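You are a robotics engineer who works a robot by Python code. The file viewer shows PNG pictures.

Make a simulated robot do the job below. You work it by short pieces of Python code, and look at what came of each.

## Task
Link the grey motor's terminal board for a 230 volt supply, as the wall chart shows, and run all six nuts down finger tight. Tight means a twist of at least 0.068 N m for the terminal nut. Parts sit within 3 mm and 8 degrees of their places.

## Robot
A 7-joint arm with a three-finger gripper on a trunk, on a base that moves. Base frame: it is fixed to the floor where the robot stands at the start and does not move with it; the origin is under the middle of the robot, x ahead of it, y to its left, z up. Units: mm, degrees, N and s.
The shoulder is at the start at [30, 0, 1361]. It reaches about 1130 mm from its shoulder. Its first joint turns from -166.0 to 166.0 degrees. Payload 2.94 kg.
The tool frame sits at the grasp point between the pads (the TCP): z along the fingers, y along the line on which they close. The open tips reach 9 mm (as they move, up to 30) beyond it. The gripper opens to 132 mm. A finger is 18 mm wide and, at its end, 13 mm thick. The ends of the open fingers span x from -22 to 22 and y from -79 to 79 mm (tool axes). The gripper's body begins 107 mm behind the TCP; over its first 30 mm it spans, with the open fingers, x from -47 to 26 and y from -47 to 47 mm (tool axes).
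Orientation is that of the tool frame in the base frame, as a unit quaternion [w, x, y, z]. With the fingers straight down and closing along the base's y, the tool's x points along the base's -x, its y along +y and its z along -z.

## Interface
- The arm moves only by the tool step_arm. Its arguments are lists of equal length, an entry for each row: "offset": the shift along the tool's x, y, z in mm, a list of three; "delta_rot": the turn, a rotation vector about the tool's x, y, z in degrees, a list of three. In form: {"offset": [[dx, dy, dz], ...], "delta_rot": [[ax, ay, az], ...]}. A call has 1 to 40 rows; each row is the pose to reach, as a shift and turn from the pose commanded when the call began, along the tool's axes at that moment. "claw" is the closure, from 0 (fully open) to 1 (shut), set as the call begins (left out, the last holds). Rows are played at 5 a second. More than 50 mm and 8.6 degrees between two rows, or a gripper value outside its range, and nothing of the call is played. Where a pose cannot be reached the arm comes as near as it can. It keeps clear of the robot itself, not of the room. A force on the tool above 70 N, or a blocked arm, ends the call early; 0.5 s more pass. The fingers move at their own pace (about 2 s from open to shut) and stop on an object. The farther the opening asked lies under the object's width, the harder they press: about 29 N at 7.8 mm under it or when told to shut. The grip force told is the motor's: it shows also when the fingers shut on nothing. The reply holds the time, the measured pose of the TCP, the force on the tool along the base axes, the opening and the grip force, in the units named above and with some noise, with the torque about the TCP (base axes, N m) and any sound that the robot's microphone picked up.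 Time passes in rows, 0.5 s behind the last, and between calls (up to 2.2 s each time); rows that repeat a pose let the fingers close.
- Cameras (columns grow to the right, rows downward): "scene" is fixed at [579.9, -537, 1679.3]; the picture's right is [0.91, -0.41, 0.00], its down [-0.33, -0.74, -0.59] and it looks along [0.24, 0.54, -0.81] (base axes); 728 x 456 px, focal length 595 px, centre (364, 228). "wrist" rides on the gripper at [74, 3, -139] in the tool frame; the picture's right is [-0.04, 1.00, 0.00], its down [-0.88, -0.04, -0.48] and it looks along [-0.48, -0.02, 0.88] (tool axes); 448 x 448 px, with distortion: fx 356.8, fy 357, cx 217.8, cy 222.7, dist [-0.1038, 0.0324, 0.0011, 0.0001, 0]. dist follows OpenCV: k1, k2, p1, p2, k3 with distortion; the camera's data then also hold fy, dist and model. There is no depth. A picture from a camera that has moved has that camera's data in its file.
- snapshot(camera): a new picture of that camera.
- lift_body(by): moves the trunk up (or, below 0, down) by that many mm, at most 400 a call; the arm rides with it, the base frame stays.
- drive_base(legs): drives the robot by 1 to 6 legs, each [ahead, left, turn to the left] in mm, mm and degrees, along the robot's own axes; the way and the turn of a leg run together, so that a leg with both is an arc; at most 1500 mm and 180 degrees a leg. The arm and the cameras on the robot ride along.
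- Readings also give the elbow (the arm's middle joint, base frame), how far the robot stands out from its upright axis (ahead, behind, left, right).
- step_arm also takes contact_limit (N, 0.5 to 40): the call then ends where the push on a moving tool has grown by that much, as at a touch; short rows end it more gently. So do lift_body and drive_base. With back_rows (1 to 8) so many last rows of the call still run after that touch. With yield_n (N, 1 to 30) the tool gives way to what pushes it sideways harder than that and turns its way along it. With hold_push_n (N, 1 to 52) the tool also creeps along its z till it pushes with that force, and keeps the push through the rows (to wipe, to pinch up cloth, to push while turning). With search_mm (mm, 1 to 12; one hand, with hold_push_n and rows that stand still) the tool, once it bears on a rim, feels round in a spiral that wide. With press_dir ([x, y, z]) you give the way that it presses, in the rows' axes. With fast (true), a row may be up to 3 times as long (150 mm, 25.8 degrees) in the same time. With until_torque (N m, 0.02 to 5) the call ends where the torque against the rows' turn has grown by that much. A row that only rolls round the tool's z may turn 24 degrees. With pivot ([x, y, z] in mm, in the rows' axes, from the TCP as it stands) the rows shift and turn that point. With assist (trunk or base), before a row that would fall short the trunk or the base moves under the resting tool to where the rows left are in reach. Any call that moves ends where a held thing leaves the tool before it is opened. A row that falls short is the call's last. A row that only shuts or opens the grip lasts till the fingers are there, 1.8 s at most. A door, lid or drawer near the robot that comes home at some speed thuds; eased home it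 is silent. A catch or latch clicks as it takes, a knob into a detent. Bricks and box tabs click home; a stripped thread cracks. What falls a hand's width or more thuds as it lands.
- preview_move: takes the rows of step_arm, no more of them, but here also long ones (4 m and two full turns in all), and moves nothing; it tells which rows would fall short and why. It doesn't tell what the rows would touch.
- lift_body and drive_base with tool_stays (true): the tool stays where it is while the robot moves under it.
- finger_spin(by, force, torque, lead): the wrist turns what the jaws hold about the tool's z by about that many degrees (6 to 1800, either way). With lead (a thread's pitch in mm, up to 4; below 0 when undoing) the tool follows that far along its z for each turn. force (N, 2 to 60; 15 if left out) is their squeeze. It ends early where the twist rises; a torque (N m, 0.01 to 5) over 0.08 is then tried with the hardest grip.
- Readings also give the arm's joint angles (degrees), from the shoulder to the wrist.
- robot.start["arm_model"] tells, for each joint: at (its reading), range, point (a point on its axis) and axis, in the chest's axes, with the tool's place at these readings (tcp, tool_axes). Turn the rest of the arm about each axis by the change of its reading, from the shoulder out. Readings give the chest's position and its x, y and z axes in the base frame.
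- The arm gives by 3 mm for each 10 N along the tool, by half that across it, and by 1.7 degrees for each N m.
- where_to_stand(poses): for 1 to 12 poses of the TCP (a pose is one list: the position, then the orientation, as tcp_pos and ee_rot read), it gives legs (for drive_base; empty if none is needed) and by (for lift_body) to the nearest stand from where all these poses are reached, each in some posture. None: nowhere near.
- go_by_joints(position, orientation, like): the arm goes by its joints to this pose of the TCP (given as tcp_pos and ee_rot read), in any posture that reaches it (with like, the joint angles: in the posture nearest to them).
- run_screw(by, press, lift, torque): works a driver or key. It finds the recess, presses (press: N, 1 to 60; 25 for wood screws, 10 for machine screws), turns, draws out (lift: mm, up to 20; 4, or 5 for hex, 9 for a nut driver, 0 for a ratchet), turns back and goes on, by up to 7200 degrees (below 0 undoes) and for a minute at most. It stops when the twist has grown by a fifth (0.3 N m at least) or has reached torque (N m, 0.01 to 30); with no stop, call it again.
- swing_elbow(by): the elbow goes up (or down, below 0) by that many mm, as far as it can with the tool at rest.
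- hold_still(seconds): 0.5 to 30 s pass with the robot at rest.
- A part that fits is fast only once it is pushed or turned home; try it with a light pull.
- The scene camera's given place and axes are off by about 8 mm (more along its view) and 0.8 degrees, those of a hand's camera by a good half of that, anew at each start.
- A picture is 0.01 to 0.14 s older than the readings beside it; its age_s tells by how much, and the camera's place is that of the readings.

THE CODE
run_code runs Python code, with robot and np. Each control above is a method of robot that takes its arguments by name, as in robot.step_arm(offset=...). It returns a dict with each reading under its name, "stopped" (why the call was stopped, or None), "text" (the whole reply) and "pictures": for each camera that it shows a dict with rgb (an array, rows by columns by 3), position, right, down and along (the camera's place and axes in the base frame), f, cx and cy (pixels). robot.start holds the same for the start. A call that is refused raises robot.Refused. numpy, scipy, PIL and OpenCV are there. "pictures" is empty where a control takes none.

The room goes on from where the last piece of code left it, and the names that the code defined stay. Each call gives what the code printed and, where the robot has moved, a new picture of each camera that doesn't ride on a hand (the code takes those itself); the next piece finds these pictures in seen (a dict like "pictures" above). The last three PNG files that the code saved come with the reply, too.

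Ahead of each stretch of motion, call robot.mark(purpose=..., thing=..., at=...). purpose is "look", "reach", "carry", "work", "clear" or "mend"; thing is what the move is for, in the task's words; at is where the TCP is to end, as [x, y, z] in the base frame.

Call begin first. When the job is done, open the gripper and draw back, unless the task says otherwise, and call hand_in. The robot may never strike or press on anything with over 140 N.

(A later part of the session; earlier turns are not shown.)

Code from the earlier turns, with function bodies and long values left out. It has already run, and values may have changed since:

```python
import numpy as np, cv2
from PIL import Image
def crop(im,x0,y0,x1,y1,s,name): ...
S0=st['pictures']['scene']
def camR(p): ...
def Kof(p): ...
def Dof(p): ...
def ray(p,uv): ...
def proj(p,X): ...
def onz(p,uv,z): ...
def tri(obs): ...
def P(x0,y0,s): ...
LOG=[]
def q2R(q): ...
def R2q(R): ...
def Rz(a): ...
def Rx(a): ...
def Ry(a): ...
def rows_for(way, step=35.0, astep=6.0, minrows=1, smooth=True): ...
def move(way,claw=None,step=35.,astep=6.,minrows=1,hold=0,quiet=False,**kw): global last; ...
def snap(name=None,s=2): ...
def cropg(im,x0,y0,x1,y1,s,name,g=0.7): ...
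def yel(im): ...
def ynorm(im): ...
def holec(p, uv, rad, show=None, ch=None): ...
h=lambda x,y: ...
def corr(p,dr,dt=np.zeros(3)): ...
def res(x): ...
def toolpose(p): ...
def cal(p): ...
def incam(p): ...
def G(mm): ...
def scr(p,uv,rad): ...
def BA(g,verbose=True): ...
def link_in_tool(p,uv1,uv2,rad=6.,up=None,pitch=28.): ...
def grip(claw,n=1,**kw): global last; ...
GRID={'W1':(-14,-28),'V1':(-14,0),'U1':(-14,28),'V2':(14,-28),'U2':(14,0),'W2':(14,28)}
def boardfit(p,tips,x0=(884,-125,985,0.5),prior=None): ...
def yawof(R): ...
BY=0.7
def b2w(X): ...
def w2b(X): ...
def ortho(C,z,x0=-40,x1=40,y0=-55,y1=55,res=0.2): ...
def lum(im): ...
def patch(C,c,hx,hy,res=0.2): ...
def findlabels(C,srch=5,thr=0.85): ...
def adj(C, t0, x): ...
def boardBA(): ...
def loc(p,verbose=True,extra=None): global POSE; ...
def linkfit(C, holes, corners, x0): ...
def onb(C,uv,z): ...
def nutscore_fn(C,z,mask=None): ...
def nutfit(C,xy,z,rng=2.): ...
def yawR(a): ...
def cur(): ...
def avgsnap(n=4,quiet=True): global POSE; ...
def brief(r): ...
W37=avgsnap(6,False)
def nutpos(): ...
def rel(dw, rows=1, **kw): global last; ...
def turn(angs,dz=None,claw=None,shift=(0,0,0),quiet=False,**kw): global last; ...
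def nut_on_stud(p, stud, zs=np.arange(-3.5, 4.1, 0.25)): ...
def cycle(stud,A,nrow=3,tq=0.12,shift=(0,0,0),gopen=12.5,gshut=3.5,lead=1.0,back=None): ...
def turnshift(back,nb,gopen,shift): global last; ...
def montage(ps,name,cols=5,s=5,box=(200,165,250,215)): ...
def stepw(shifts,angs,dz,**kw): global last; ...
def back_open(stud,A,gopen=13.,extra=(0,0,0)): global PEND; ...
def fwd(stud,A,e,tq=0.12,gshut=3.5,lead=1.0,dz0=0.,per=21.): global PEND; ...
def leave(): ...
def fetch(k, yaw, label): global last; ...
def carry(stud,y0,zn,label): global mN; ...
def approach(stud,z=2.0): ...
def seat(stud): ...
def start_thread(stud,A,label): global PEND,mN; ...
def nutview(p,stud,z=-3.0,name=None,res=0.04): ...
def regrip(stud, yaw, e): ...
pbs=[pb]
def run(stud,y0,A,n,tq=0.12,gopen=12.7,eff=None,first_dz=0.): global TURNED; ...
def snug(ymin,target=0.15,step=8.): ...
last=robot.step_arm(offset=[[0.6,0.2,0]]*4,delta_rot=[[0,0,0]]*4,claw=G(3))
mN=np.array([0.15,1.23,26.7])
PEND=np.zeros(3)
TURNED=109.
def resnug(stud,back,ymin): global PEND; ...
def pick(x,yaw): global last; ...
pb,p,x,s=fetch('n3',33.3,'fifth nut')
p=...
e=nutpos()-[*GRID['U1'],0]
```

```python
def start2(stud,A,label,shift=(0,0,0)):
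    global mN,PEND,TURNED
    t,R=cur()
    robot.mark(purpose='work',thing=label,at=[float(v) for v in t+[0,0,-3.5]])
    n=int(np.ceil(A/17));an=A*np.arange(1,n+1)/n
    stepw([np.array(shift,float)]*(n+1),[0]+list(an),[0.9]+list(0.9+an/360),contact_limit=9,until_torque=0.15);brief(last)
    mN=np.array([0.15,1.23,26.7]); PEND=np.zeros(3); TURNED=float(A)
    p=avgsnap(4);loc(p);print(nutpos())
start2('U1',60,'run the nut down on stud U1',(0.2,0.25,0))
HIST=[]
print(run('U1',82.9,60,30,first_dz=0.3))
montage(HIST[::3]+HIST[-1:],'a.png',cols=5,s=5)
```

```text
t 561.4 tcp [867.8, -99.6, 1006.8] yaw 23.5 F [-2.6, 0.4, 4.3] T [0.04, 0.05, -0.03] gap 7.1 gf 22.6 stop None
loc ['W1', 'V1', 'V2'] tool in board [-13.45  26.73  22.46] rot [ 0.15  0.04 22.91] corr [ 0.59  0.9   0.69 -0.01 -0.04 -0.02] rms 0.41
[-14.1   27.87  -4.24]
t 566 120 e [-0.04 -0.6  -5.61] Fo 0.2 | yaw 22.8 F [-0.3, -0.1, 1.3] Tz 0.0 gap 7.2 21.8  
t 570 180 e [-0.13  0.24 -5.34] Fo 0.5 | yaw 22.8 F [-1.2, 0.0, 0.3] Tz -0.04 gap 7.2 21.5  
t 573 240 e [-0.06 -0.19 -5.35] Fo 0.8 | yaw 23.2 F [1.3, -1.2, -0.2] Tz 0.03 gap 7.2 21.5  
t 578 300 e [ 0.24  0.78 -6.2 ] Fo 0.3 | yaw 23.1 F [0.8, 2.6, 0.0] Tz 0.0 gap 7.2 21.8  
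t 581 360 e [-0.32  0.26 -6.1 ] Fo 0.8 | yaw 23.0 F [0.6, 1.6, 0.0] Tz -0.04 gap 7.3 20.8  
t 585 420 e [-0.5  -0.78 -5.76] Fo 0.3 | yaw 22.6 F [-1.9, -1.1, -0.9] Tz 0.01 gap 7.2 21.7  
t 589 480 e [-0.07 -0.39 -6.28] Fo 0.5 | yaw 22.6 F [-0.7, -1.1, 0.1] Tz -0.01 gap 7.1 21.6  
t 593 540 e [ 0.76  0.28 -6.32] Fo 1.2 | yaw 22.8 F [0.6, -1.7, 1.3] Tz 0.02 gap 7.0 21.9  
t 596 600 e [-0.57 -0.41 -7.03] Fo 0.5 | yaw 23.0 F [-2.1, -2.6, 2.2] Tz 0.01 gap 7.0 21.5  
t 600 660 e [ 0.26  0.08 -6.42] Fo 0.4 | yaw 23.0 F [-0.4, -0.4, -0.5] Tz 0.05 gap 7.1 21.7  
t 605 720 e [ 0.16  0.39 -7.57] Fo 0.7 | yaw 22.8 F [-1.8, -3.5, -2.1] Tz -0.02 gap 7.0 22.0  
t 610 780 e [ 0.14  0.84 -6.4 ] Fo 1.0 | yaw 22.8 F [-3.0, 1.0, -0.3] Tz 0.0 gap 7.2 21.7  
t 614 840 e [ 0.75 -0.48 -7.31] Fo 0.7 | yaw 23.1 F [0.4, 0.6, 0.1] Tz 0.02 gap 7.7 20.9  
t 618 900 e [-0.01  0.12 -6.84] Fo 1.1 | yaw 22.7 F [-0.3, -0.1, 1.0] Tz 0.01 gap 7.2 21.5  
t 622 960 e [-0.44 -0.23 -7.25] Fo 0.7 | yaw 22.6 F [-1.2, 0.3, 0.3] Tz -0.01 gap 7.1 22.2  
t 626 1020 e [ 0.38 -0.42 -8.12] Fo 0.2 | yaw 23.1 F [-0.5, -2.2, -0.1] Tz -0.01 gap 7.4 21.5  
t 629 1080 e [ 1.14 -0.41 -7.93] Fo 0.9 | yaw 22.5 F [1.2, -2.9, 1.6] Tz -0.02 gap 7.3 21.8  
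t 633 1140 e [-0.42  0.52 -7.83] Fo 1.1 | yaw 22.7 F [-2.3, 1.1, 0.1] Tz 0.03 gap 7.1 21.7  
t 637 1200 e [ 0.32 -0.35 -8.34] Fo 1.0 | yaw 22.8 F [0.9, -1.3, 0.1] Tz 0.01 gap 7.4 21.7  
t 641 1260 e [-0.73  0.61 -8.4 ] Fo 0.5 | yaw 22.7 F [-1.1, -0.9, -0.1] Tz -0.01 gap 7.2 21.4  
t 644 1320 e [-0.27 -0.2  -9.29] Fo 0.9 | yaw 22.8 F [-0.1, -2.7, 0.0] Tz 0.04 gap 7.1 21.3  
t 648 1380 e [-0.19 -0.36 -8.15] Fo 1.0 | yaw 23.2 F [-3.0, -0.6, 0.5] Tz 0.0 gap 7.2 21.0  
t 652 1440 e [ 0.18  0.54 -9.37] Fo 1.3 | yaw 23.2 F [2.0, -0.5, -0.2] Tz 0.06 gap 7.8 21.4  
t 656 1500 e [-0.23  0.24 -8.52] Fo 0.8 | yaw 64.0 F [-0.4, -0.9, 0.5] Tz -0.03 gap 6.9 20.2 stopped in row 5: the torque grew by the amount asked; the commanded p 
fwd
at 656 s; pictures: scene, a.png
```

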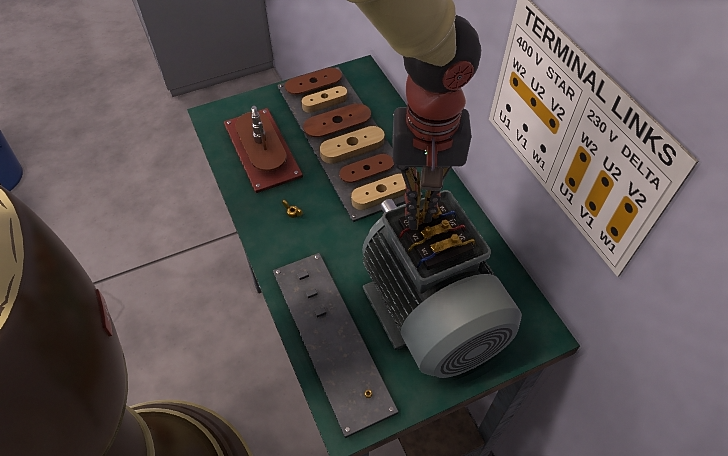

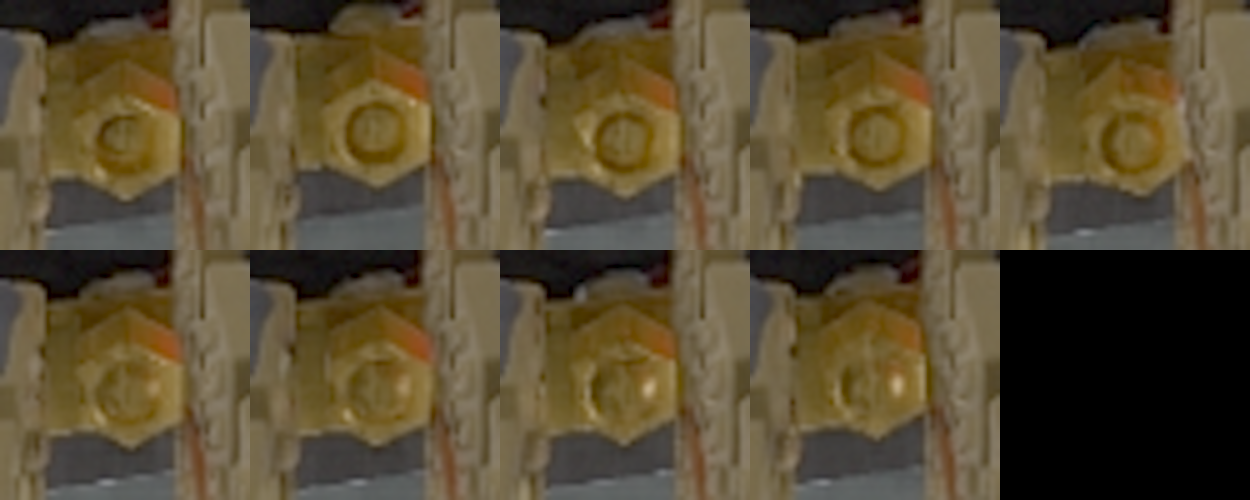

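```python
print(snug(6))
```

```text
(56.3, 0.1, 6.9, 20.7, [0.0, -0.4, 1.4]) 
(48.2, 0.04, 7.8, 20.7, [0.6, -1.5, 2.6]) 
slip
at 658 s; pictures: scene, a.png
```

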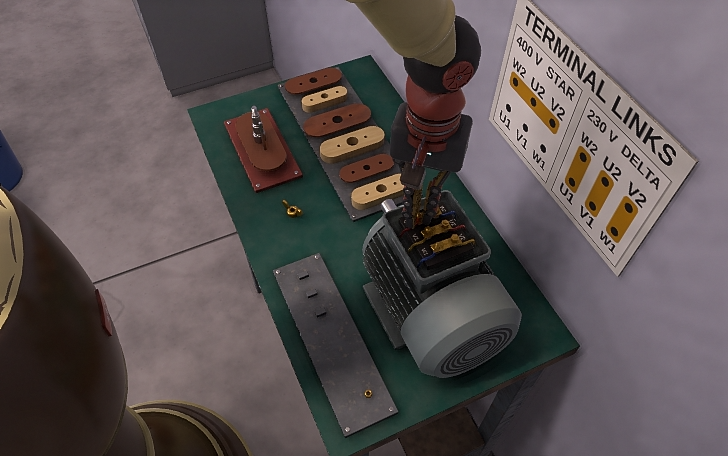

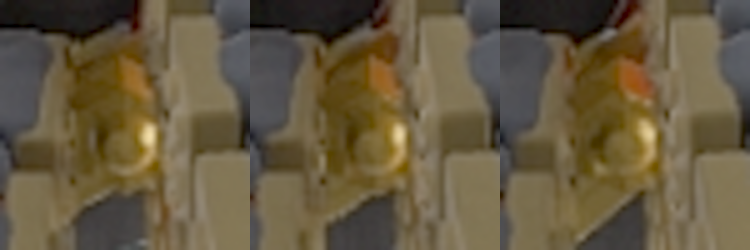

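```python
print(resnug('U1',10,6))
```

```text
t 659.1 tcp [868.8, -97.7, 1001.2] yaw 58.6 F [0.3, -0.9, -0.2] T [0.03, -0.07, 0.05] gap 12.8 gf 0.1 stop None
[-0.26  0.01 -9.83]
t 660.6 tcp [869.1, -97.7, 1001.1] yaw 58.4 F [0.9, -0.3, 0.3] T [-0.01, 0.01, -0.06] gap 7.5 gf 29.2 stop None
    mean force: [-0.44, -0.31, -0.21]
(50.1, 0.07, 7.3, 29.3, [0.8, -0.7, -0.1]) 
(42.2, 0.06, 7.3, 29.3, [-0.7, -2.0, 0.4]) 
(34.1, 0.1, 7.3, 29.3, [0.1, 0.6, -0.3]) 
(26.7, 0.16, 7.3, 29.1, [-0.4, 0.6, 0.8]) 
(18.2, 0.18, 7.7, 29.3, [1.4, 1.1, 1.0]) 
tight
at 665 s; pictures: scene, a.png
```

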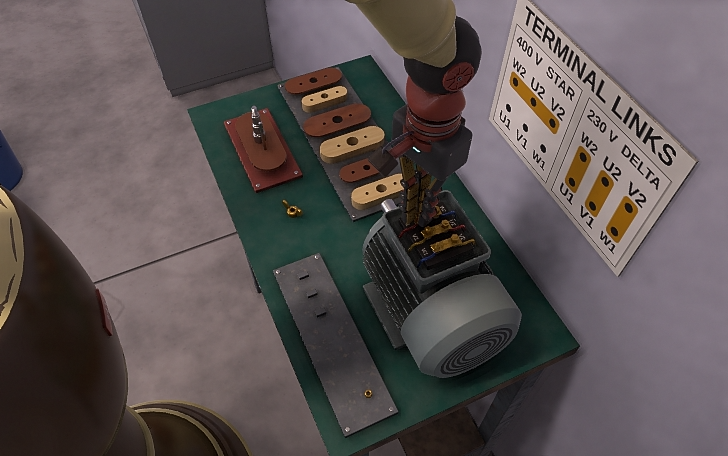

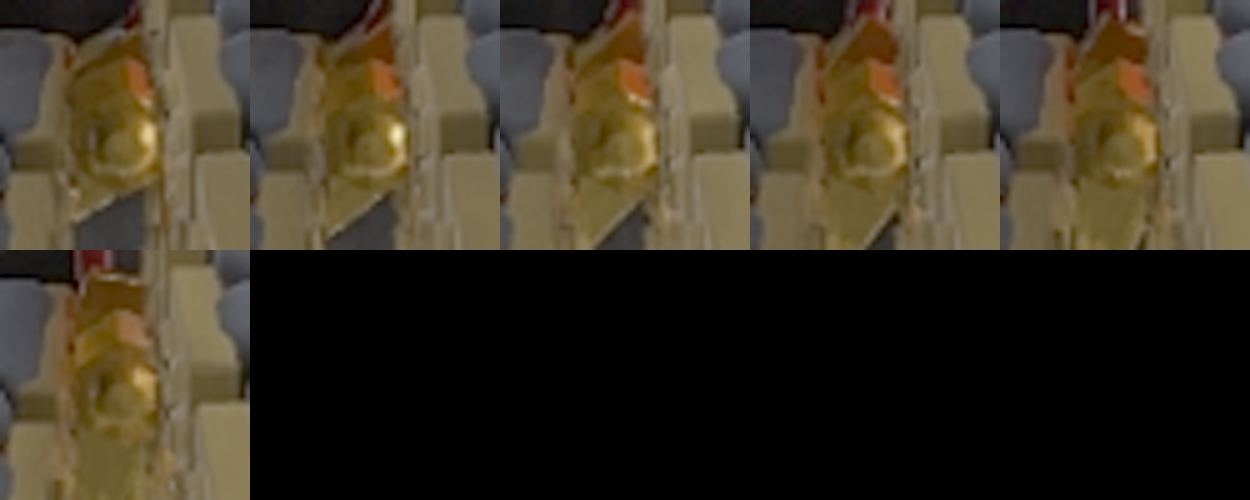

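```python
pb,p,x,s=fetch('n5',93.7,'sixth nut')
pbs.append(pb)
cropg(pb['rgb'],100,60,340,260,5,'a.png');
if s>0.85:
    p,ok=pick(x,93.7);print(ok)
Image.fromarray(np.hstack([cropg(q['rgb'],200,165,250,215,11,None,0.6) for q in (W37,p)])).save('b.png')
```

```text
t 666.4 tcp [867.4, -99.5, 1000.1] yaw 18.8 F [-1.3, 1.0, 1.1] T [0.06, 0.02, 0.02] gap 13.2 gf 0.0 stop None
    mean force: [0.64, 1.42, -0.09]
loc ['W1', 'V1', 'V2'] tool in board [-21.79  25.79  58.73] rot [-0.18 -0.2  27.  ] corr [-1.2  -0.06 -0.08 -0.01  0.01  0.11] rms 0.35
t 672.2 tcp [723.7, -242.7, 814.9] yaw 93.9 F [0.2, -0.2, 0.2] T [0.02, 0.03, -0.01] gap 17.6 gf 0.0 stop None
nut [ 722.22 -245.14  -27.39] 0.9514074316771575
t 674.1 tcp [722.9, -244.1, 799.7] yaw 92.7 F [0.7, 1.0, -0.3] T [0.01, 0.02, 0.0] gap 17.6 gf 0.0 stop stopped in row 7: the force on the tool changed by as much as was asked; the commanded pose now lies on the row's line, as far along as the tool got
in tool [0.39 1.11 0.77] 0.9551227197083283
t 675.8 tcp [723.5, -244.1, 799.9] yaw 92.6 F [0.7, 0.8, -0.6] T [0.02, 0.04, -0.01] gap 7.3 gf 21.7 stop None
    mean force: [0.44, 0.09, 0.56]
True
at 676 s; pictures: scene, a.png, b.png
```

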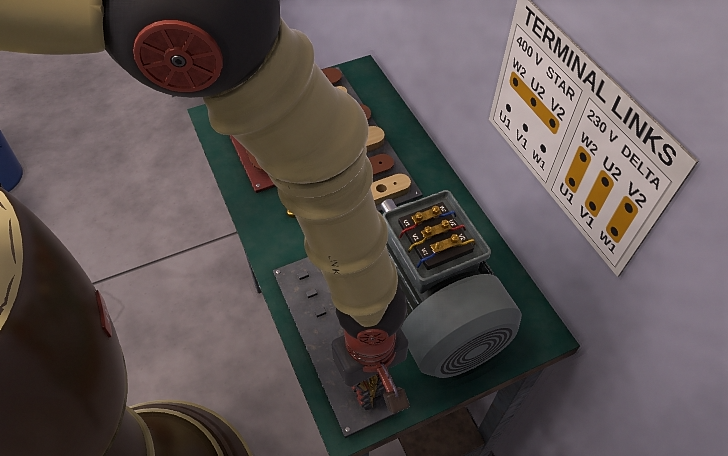

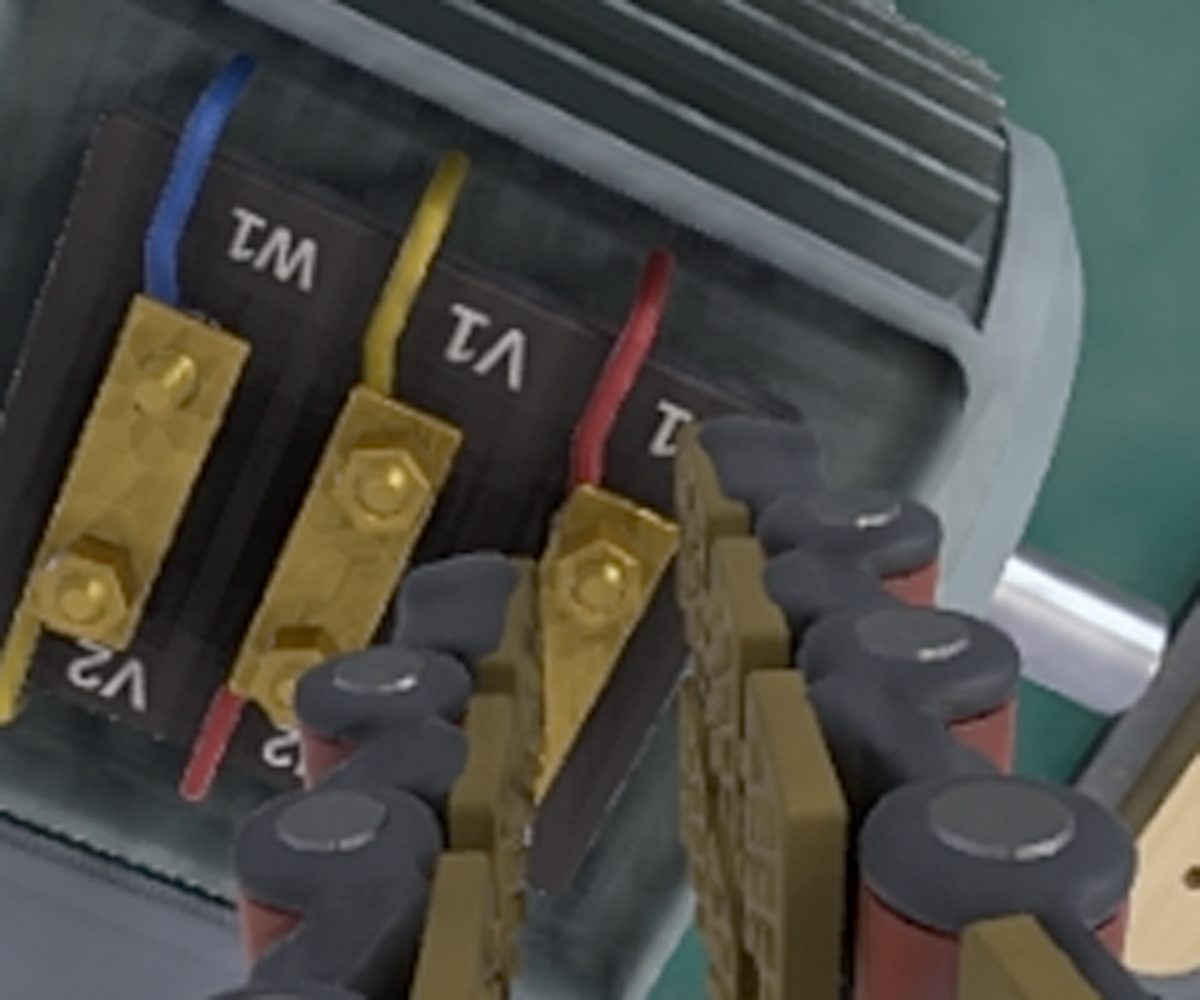

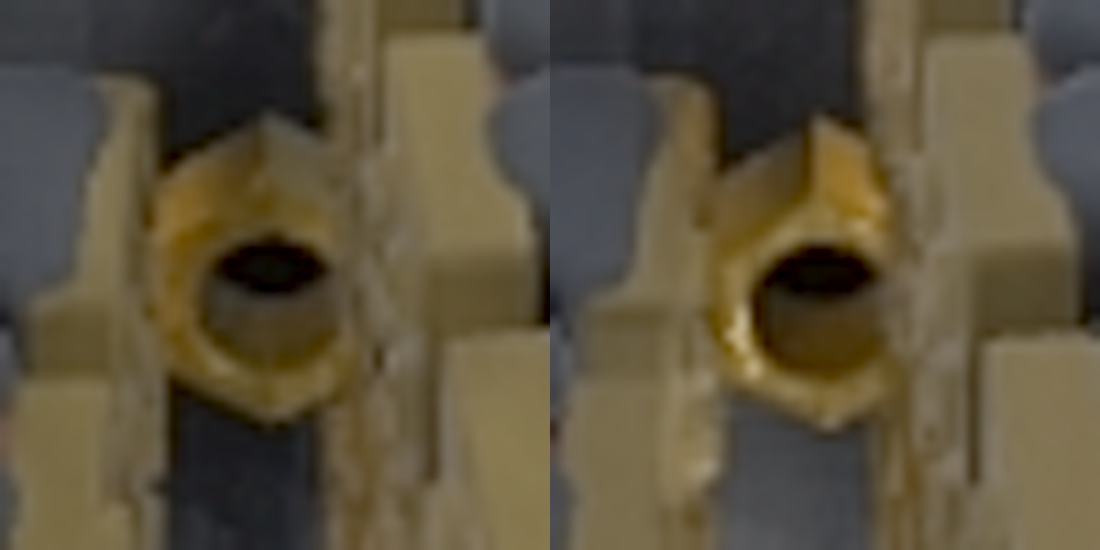

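```python
p1=carry('W1',157,26.1,'sixth nut onto stud W1')
print(last['joint angles'])
p2=approach('W1')
e=nutpos()-[*GRID['W1'],0]
if np.hypot(e[0],e[1])<1.2 and e[2]>0.7:
    p3=seat('W1')
cropg(LOG[-1]['rgb'],90,50,330,270,5,'a.png');
```

```text
t 680.0 tcp [869.1, -151.1, 1023.0] yaw 157.7 F [0.4, 0.9, 0.3] T [-0.01, 0.02, -0.01] gap 7.3 gf 22.1 stop None
loc ['U1', 'V2', 'U2', 'W2'] tool in board [-14.01 -25.52  37.83] rot [ -0.21   0.17 157.18] corr [-0.23  1.02  0.23  0.01 -0.03  0.04] rms 0.40
nut bottom [-14.29 -26.79  11.74]
[6.6, 32.1, 35.3, 76.8, 0.0, 35.5, -164.6]
t 680.9 tcp [868.0, -152.3, 1011.9] yaw 157.7 F [0.0, -0.7, -0.2] T [-0.01, 0.01, -0.04] gap 7.3 gf 22.2 stop None
loc ['U1', 'V2', 'U2', 'W2'] tool in board [-13.96 -26.84  27.54] rot [ -0.17   0.13 157.18] corr [ 0.15  0.5   0.41  0.02 -0.04  0.09] rms 0.45
nut bottom [-14.26 -28.08   1.44]
t 683.0 tcp [869.3, -151.1, 1006.3] yaw 157.7 F [1.2, 1.6, -1.0] T [0.04, -0.01, 0.01] gap 7.3 gf 22.6 stop stopped in row 7: the force on the tool changed by as much as was asked; the commanded pose now lies on the row's line, as far along as the tool got
loc ['U1', 'V2', 'U2', 'W2'] tool in board [-13.73 -26.74  21.48] rot [ -0.24   0.05 157.15] corr [-0.34 -0.01  0.37  0.01 -0.04  0.04] rms 0.37
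nut bottom [-14.   -27.96  -4.62]
at 683 s; pictures: scene, a.png
```

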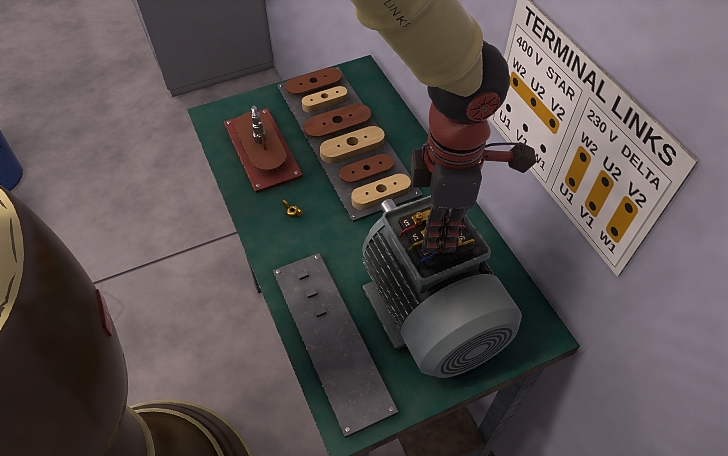

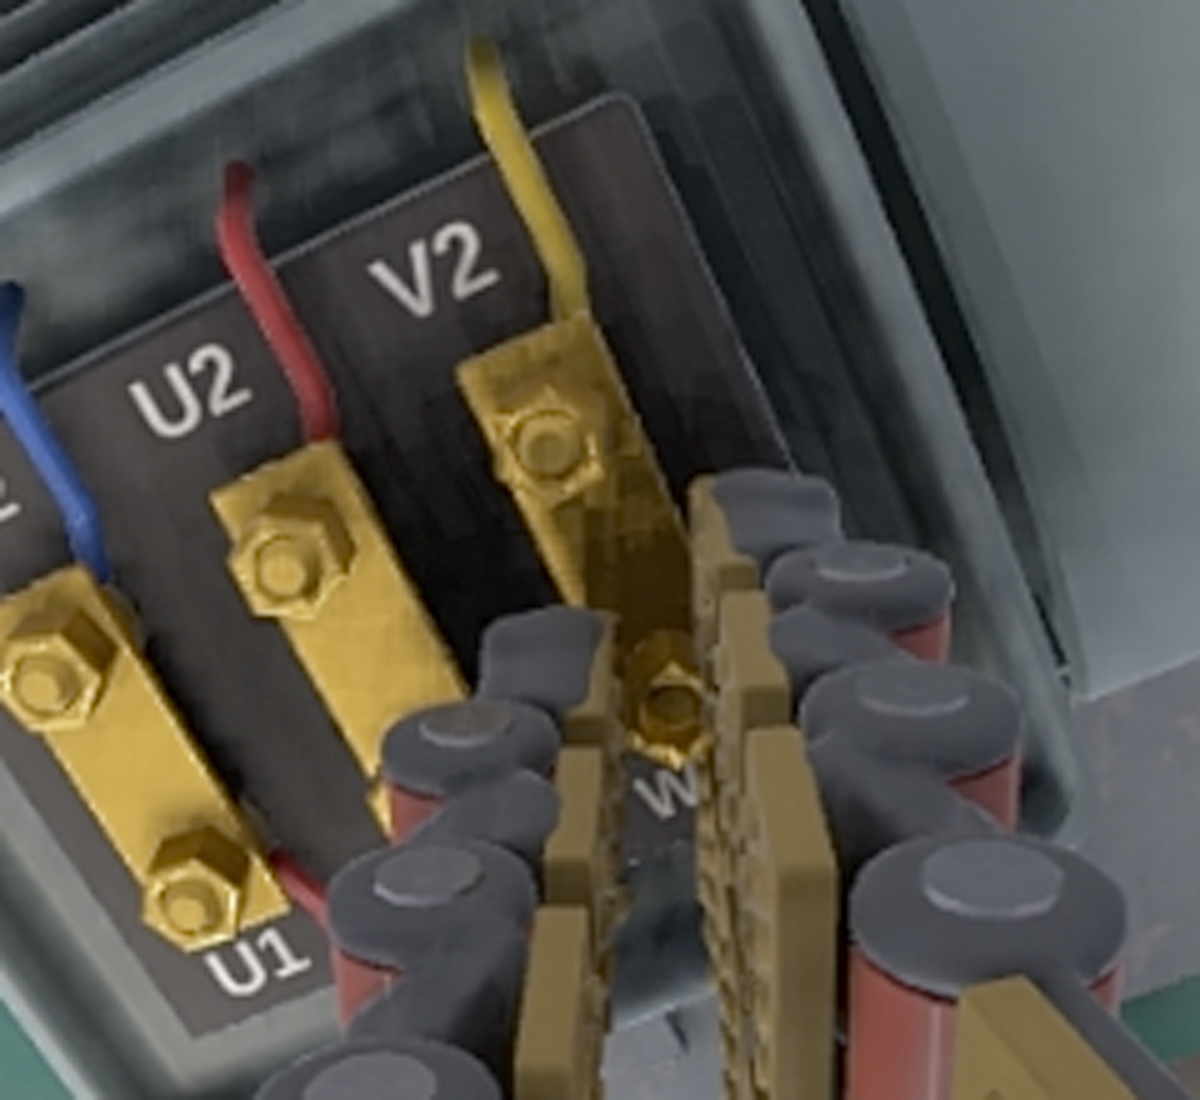

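```python
_fwd=fwd
def fwd(stud,A,e,tq=0.12,lead=1.0):
    return _fwd(stud,A,e,tq,gshut=0.0 if TURNED>1350 else 3.5,lead=lead)
start2('W1',60,'run the nut down on stud W1',(0.15,0.2,0))
HIST=[]
print(run('W1',157.1,60,30,first_dz=0.8))
montage(HIST[::3]+HIST[-1:],'a.png',cols=5,s=5)
```

```text
t 684.5 tcp [870.2, -152.6, 1006.0] yaw 97.5 F [-1.4, 1.5, 2.5] T [0.02, 0.03, -0.03] gap 7.3 gf 21.6 stop None
loc ['V2', 'U2'] tool in board [-12.71 -27.65  21.44] rot [-0.05  0.34 96.94] corr [ 0.23  0.43  0.45  0.01 -0.01  0.19] rms 0.47
[-13.99 -28.06  -5.25]
t 688 120 e [ 0.25  0.28 -5.05] Fo 0.9 | yaw 96.8 F [-1.6, 0.1, 2.6] Tz 0.02 gap 7.3 21.2  
t 693 180 e [-0.19 -0.36 -6.26] Fo 1.0 | yaw 97.2 F [0.3, -1.8, -1.6] Tz -0.04 gap 7.4 22.1  
return stopped [ 0.11  0.32 -6.8 ]
t 693.7 tcp [870.8, -152.5, 1004.7] yaw 97.9 F [-0.1, 0.3, 0.1] T [0.01, 0.0, 0.0] gap 12.8 gf 0.1 stop stopped in row 1: the force on the tool changed by as much as was asked; the commanded pose now lies on the row's line, as far along as the tool got
ret
at 694 s; pictures: scene, a.png
```

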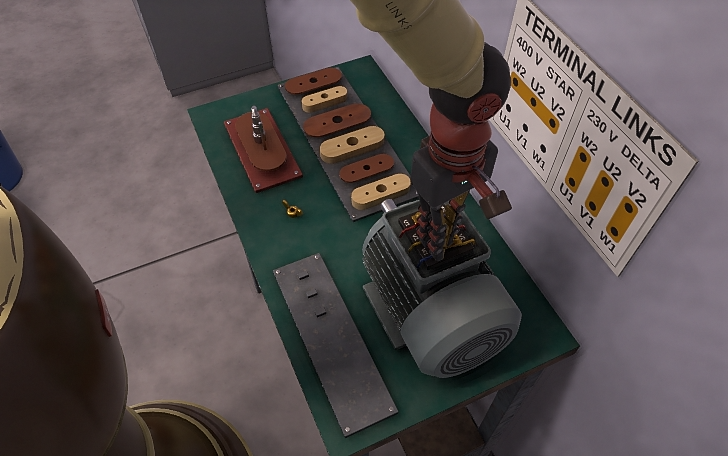

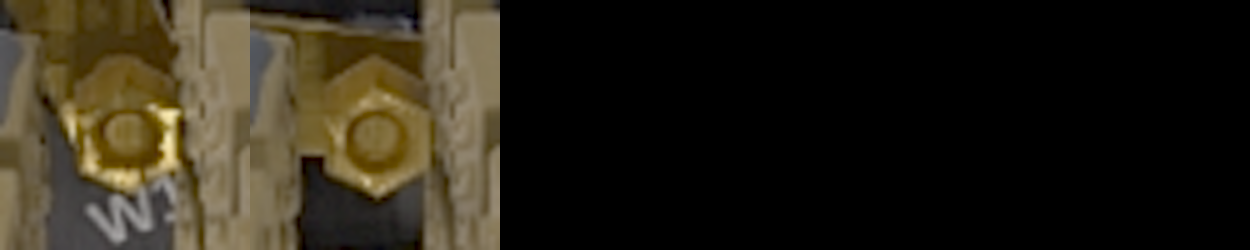

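```python
HIST=[]
print(run('W1',157.1,60,28,first_dz=0.8))
montage(HIST[::3]+HIST[-1:],'a.png',cols=5,s=5)
```

```text
t 698 240 e [-0.53  0.42 -7.49] Fo 1.0 | yaw 97.0 F [-1.1, -2.3, 0.0] Tz 0.03 gap 7.0 21.8  
t 702 300 e [ 0.38 -0.41 -7.27] Fo 0.8 | yaw 97.0 F [2.0, 0.0, 0.7] Tz 0.0 gap 7.5 21.0  
t 706 360 e [-0.37  0.43 -6.96] Fo 0.4 | yaw 97.0 F [-0.1, 0.6, -0.4] Tz 0.01 gap 7.4 20.9  
t 710 420 e [ 0.48  0.33 -6.99] Fo 0.9 | yaw 96.8 F [3.0, -0.5, 0.9] Tz 0.01 gap 7.4 21.9  
t 714 480 e [-0.25  0.07 -6.7 ] Fo 0.8 | yaw 96.8 F [0.0, 1.9, 1.2] Tz 0.01 gap 7.1 22.0  
t 718 540 e [-0.13 -0.06 -7.18] Fo 0.8 | yaw 97.2 F [1.7, 0.3, -0.9] Tz -0.02 gap 7.3 21.3  
t 722 600 e [ 0.12  0.39 -6.63] Fo 0.7 | yaw 96.8 F [-0.1, 0.0, -0.4] Tz -0.01 gap 7.5 22.1  
t 726 660 e [-0.08  0.19 -7.25] Fo 0.7 | yaw 96.7 F [1.5, 2.9, 0.0] Tz -0.01 gap 7.0 22.4  
t 730 720 e [-0.13 -0.91 -6.8 ] Fo 0.8 | yaw 96.9 F [0.3, -2.1, 0.9] Tz -0.01 gap 7.2 21.3  
t 733 780 e [-0.3  -0.05 -6.89] Fo 0.6 | yaw 97.0 F [-1.3, -0.9, 2.0] Tz -0.02 gap 7.2 21.4  
t 737 840 e [-0.37 -0.08 -7.01] Fo 1.0 | yaw 97.2 F [-0.7, 0.4, 0.9] Tz 0.01 gap 7.2 21.4  
t 741 900 e [ 0.23 -0.4  -7.83] Fo 1.5 | yaw 96.8 F [-0.2, -0.1, 0.5] Tz -0.02 gap 7.1 21.8  
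t 745 960 e [ 0.17  0.12 -7.02] Fo 0.7 | yaw 97.2 F [-1.0, -0.1, 1.4] Tz -0.01 gap 7.4 22.0  
t 748 1020 e [-0.1   0.3  -7.31] Fo 0.4 | yaw 97.0 F [-1.9, 1.5, -0.3] Tz 0.0 gap 7.1 20.8  
t 752 1080 e [ 0.6   0.15 -8.18] Fo 0.9 | yaw 97.0 F [0.5, -0.1, 0.4] Tz -0.02 gap 7.1 21.1  
t 756 1140 e [-0.88 -0.36 -8.33] Fo 0.5 | yaw 96.8 F [-1.7, -1.5, 1.3] Tz -0.01 gap 7.4 21.6  
t 760 1200 e [-0.06 -0.32 -8.36] Fo 0.9 | yaw 97.0 F [-2.2, -3.3, -0.2] Tz 0.01 gap 7.2 21.4  
t 764 1260 e [-0.26 -0.13 -8.11] Fo 1.3 | yaw 96.8 F [-0.1, -2.4, -0.2] Tz -0.02 gap 7.5 21.6  
t 768 1320 e [ 0.63  0.71 -8.46] Fo 0.9 | yaw 97.2 F [-2.0, 1.2, 0.4] Tz -0.01 gap 7.1 21.3  
t 772 1380 e [ 0.77  0.41 -9.48] Fo 0.6 | yaw 97.2 F [0.4, -0.3, -1.7] Tz 0.02 gap 7.3 21.4  
t 777 1440 e [ 0.37  1.07 -8.68] Fo 1.3 | yaw 97.4 F [-1.2, 2.6, -0.1] Tz 0.07 gap 7.5 28.8  
t 780 1500 e [-1.24 -0.24 -9.43] Fo 0.3 | yaw 135.8 F [-0.9, 1.3, 0.3] Tz -0.03 gap 7.0 28.9 stopped in row 6: the torque grew by the amount asked; the commanded p 
fwd
at 780 s; pictures: scene, a.png
```

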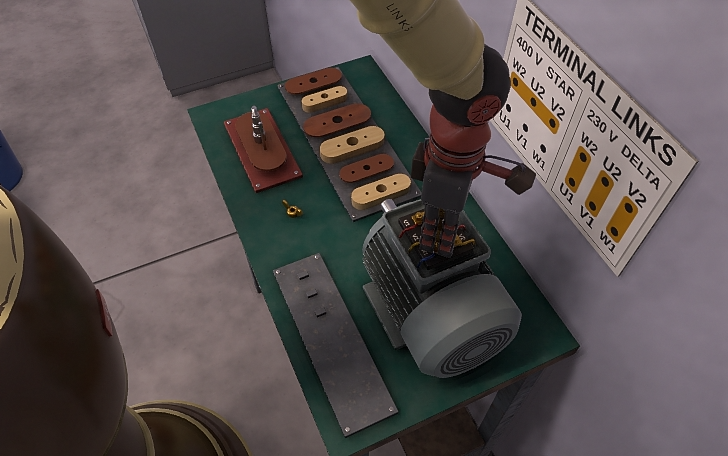

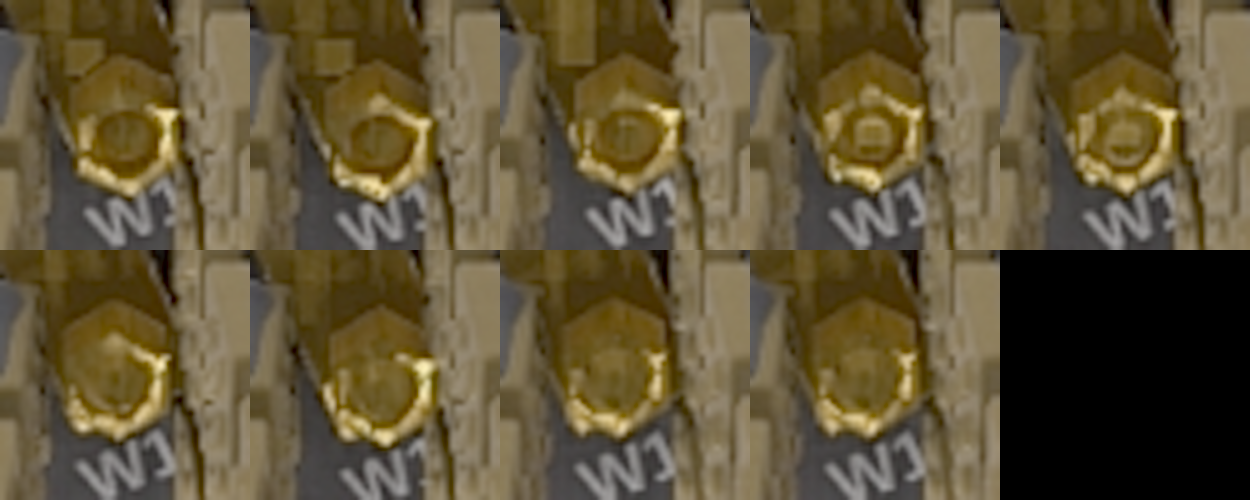

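```python
print(snug(94))
```

```text
(128.1, 0.08, 7.0, 29.2, [-0.3, 2.1, 0.1]) 
(120.0, 0.13, 7.0, 28.3, [0.1, -1.2, -0.1]) 
(112.1, 0.15, 7.0, 28.8, [0.4, 0.1, 0.9]) 
(104.2, 0.18, 7.0, 28.3, [-0.3, 0.5, 2.4]) 
tight
at 784 s; pictures: scene, a.png
```

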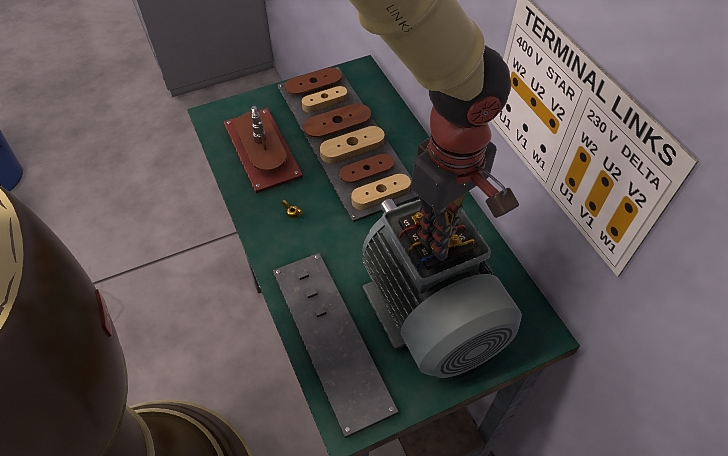

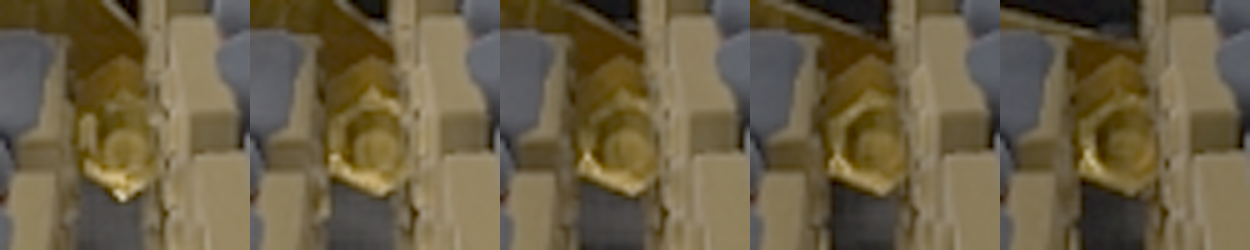

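```python
t,R=cur()
robot.mark(purpose='clear',thing='terminal board',at=[875,-128,1075])
leave()
move([(t+[0,0,30],None)],step=15,quiet=True)
move([([878,-128,1075],yawR(92))],claw=0.0,step=12,minrows=8)
pf=avgsnap(10);loc(pf)
cropg(pf['rgb'],130,70,320,250,6,'a.png');
def views(p): return np.hstack([cv2.resize(nutview(p,k),(200,200)) for k in ('U1','V1','W1','W2','U2','V2')])
Image.fromarray(np.vstack([views(q) for q in (pbs[0],pbs[1],pbs[3],p3,pf)])).save('b.png')
```

```text
t 784.3 tcp [869.8, -154.6, 1000.4] yaw 104.5 F [-0.3, -0.4, 0.9] T [0.01, 0.02, -0.02] gap 13.3 gf 0.0 stop None
    mean force: [-0.54, 0.37, 1.39]
t 787.4 tcp [878.6, -126.9, 1074.2] yaw 92.1 F [0.2, 0.7, 0.7] T [0.01, -0.02, 0.02] gap 131.6 gf 0.0 stop None
loc ['W1', 'V1', 'U1', 'V2', 'U2', 'W2'] tool in board [-4.61 -1.11 89.96] rot [-0.34  0.41 91.46] corr [-0.18  0.75  0.61 -0.    0.03  0.  ] rms 0.50
at 787 s; pictures: scene, a.png, b.png
```

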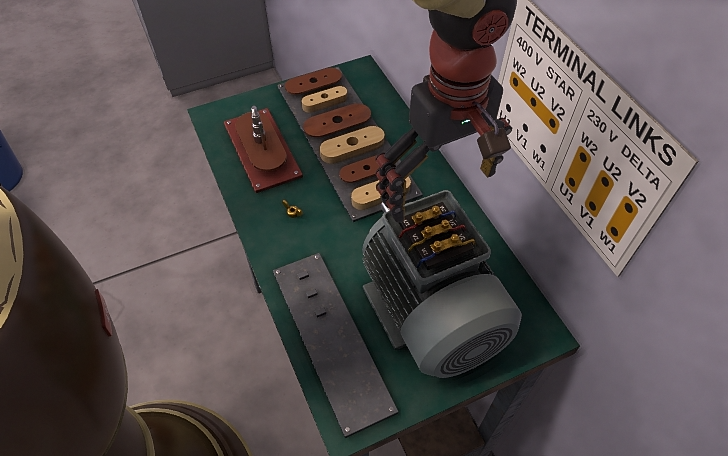

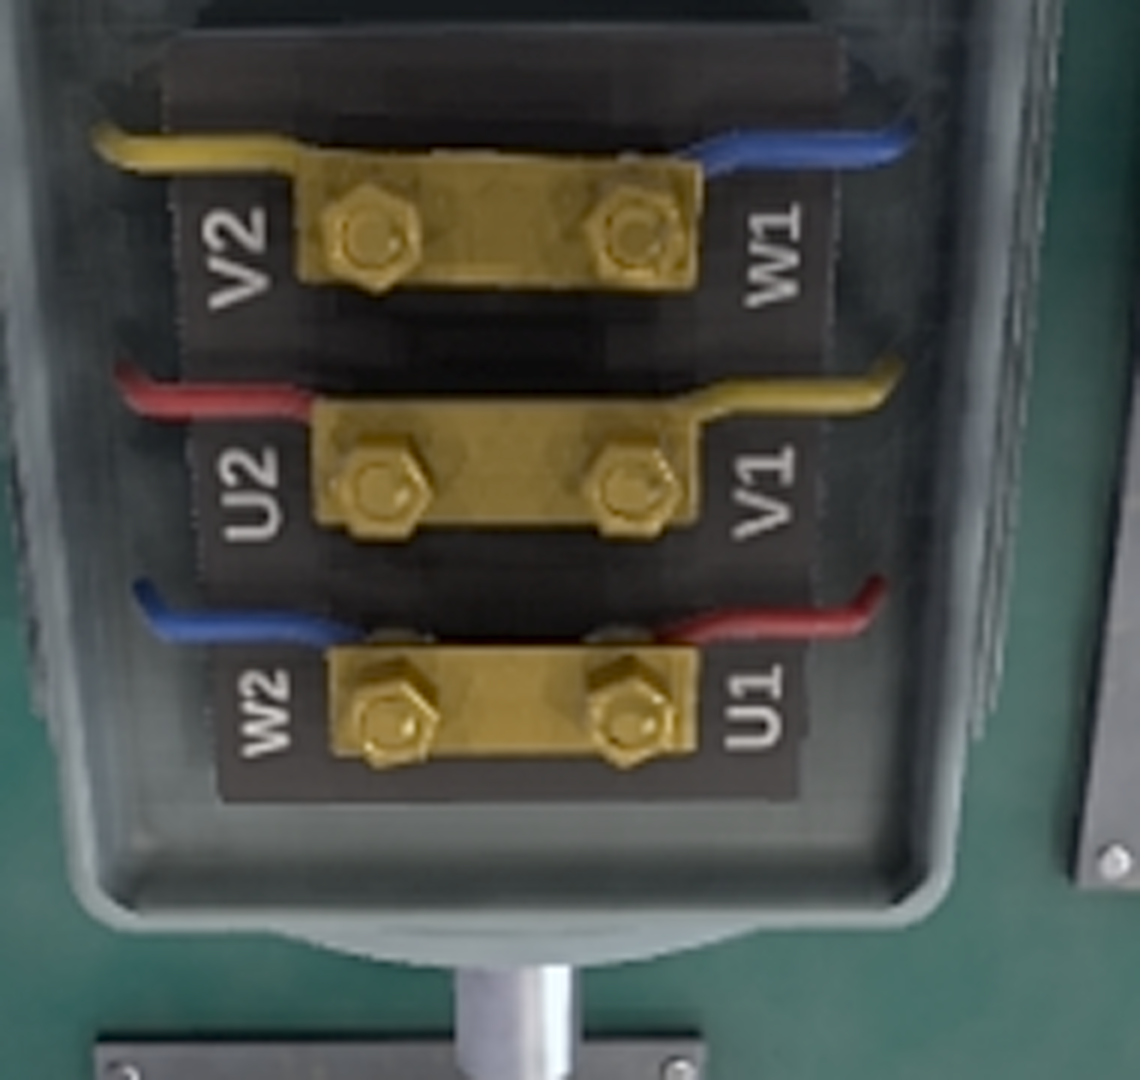

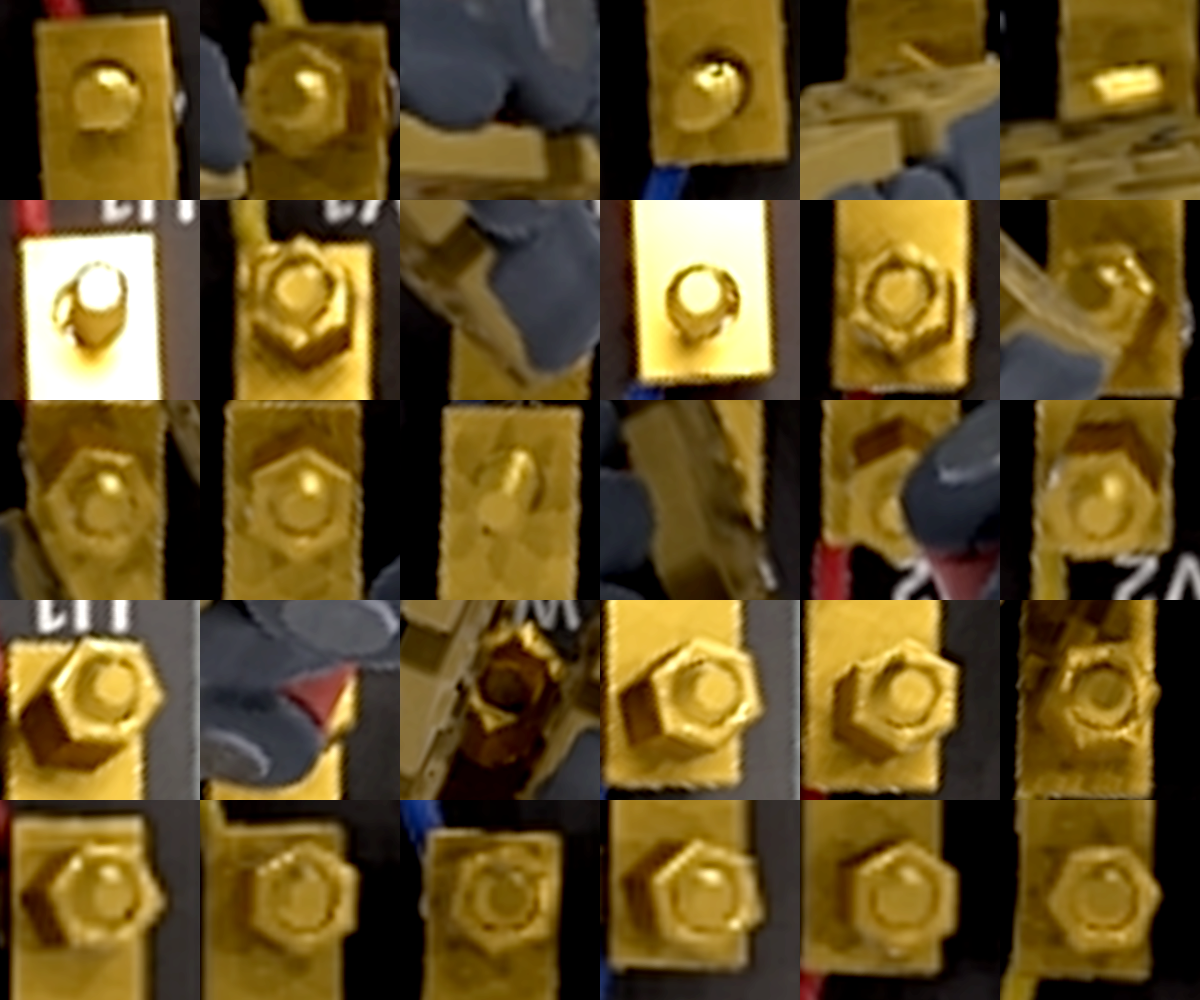

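```python
robot.mark(purpose='clear',thing='motor',at=[730,-110,1160])
move([([730,-110,1160],None)],step=30)
sc=robot.snapshot(camera='scene')['pictures']['scene']
a=cropg(S0['rgb'],180,50,600,450,1.5,None,1.0);b=cropg(sc['rgb'],180,50,600,450,1.5,None,1.0)
Image.fromarray(np.hstack([a,b])).save('a.png')
cropg(sc['rgb'],385,185,495,280,9,'b.png');
```

```text
t 789.4 tcp [730.4, -110.5, 1160.6] yaw 92.1 F [-0.4, 0.1, 0.0] T [0.0, 0.01, 0.02] gap 131.6 gf 0.1 stop None
at 789 s; pictures: scene, a.png, b.png
```

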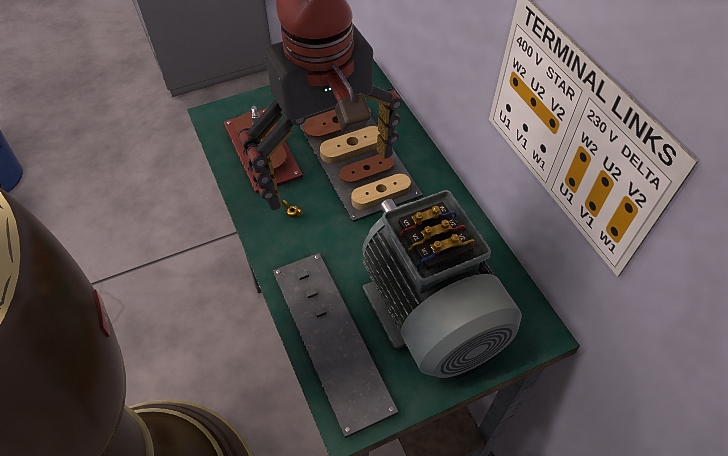

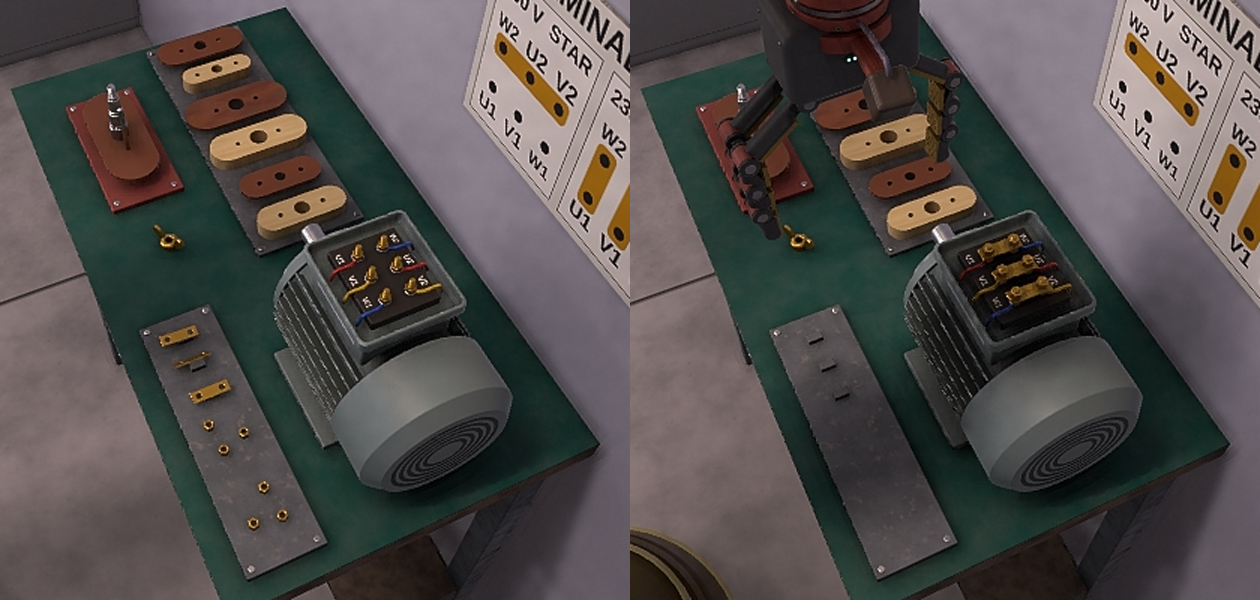

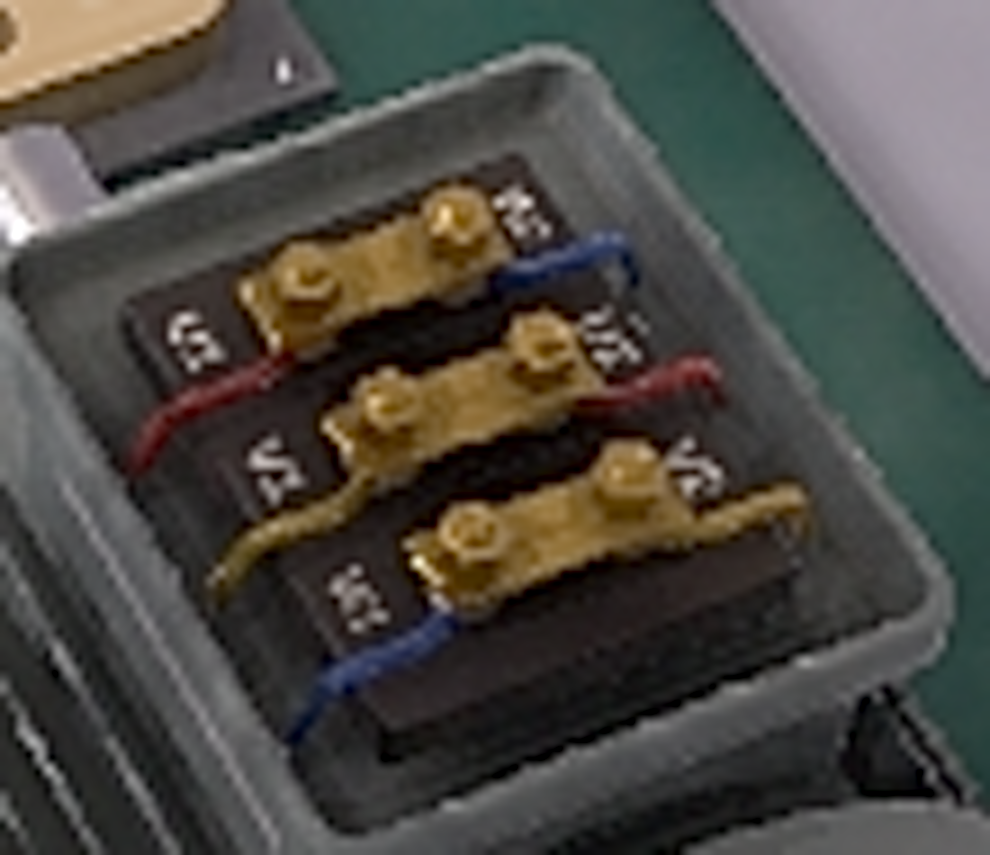

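Request:
hand_in()

```text
Handed in.
```

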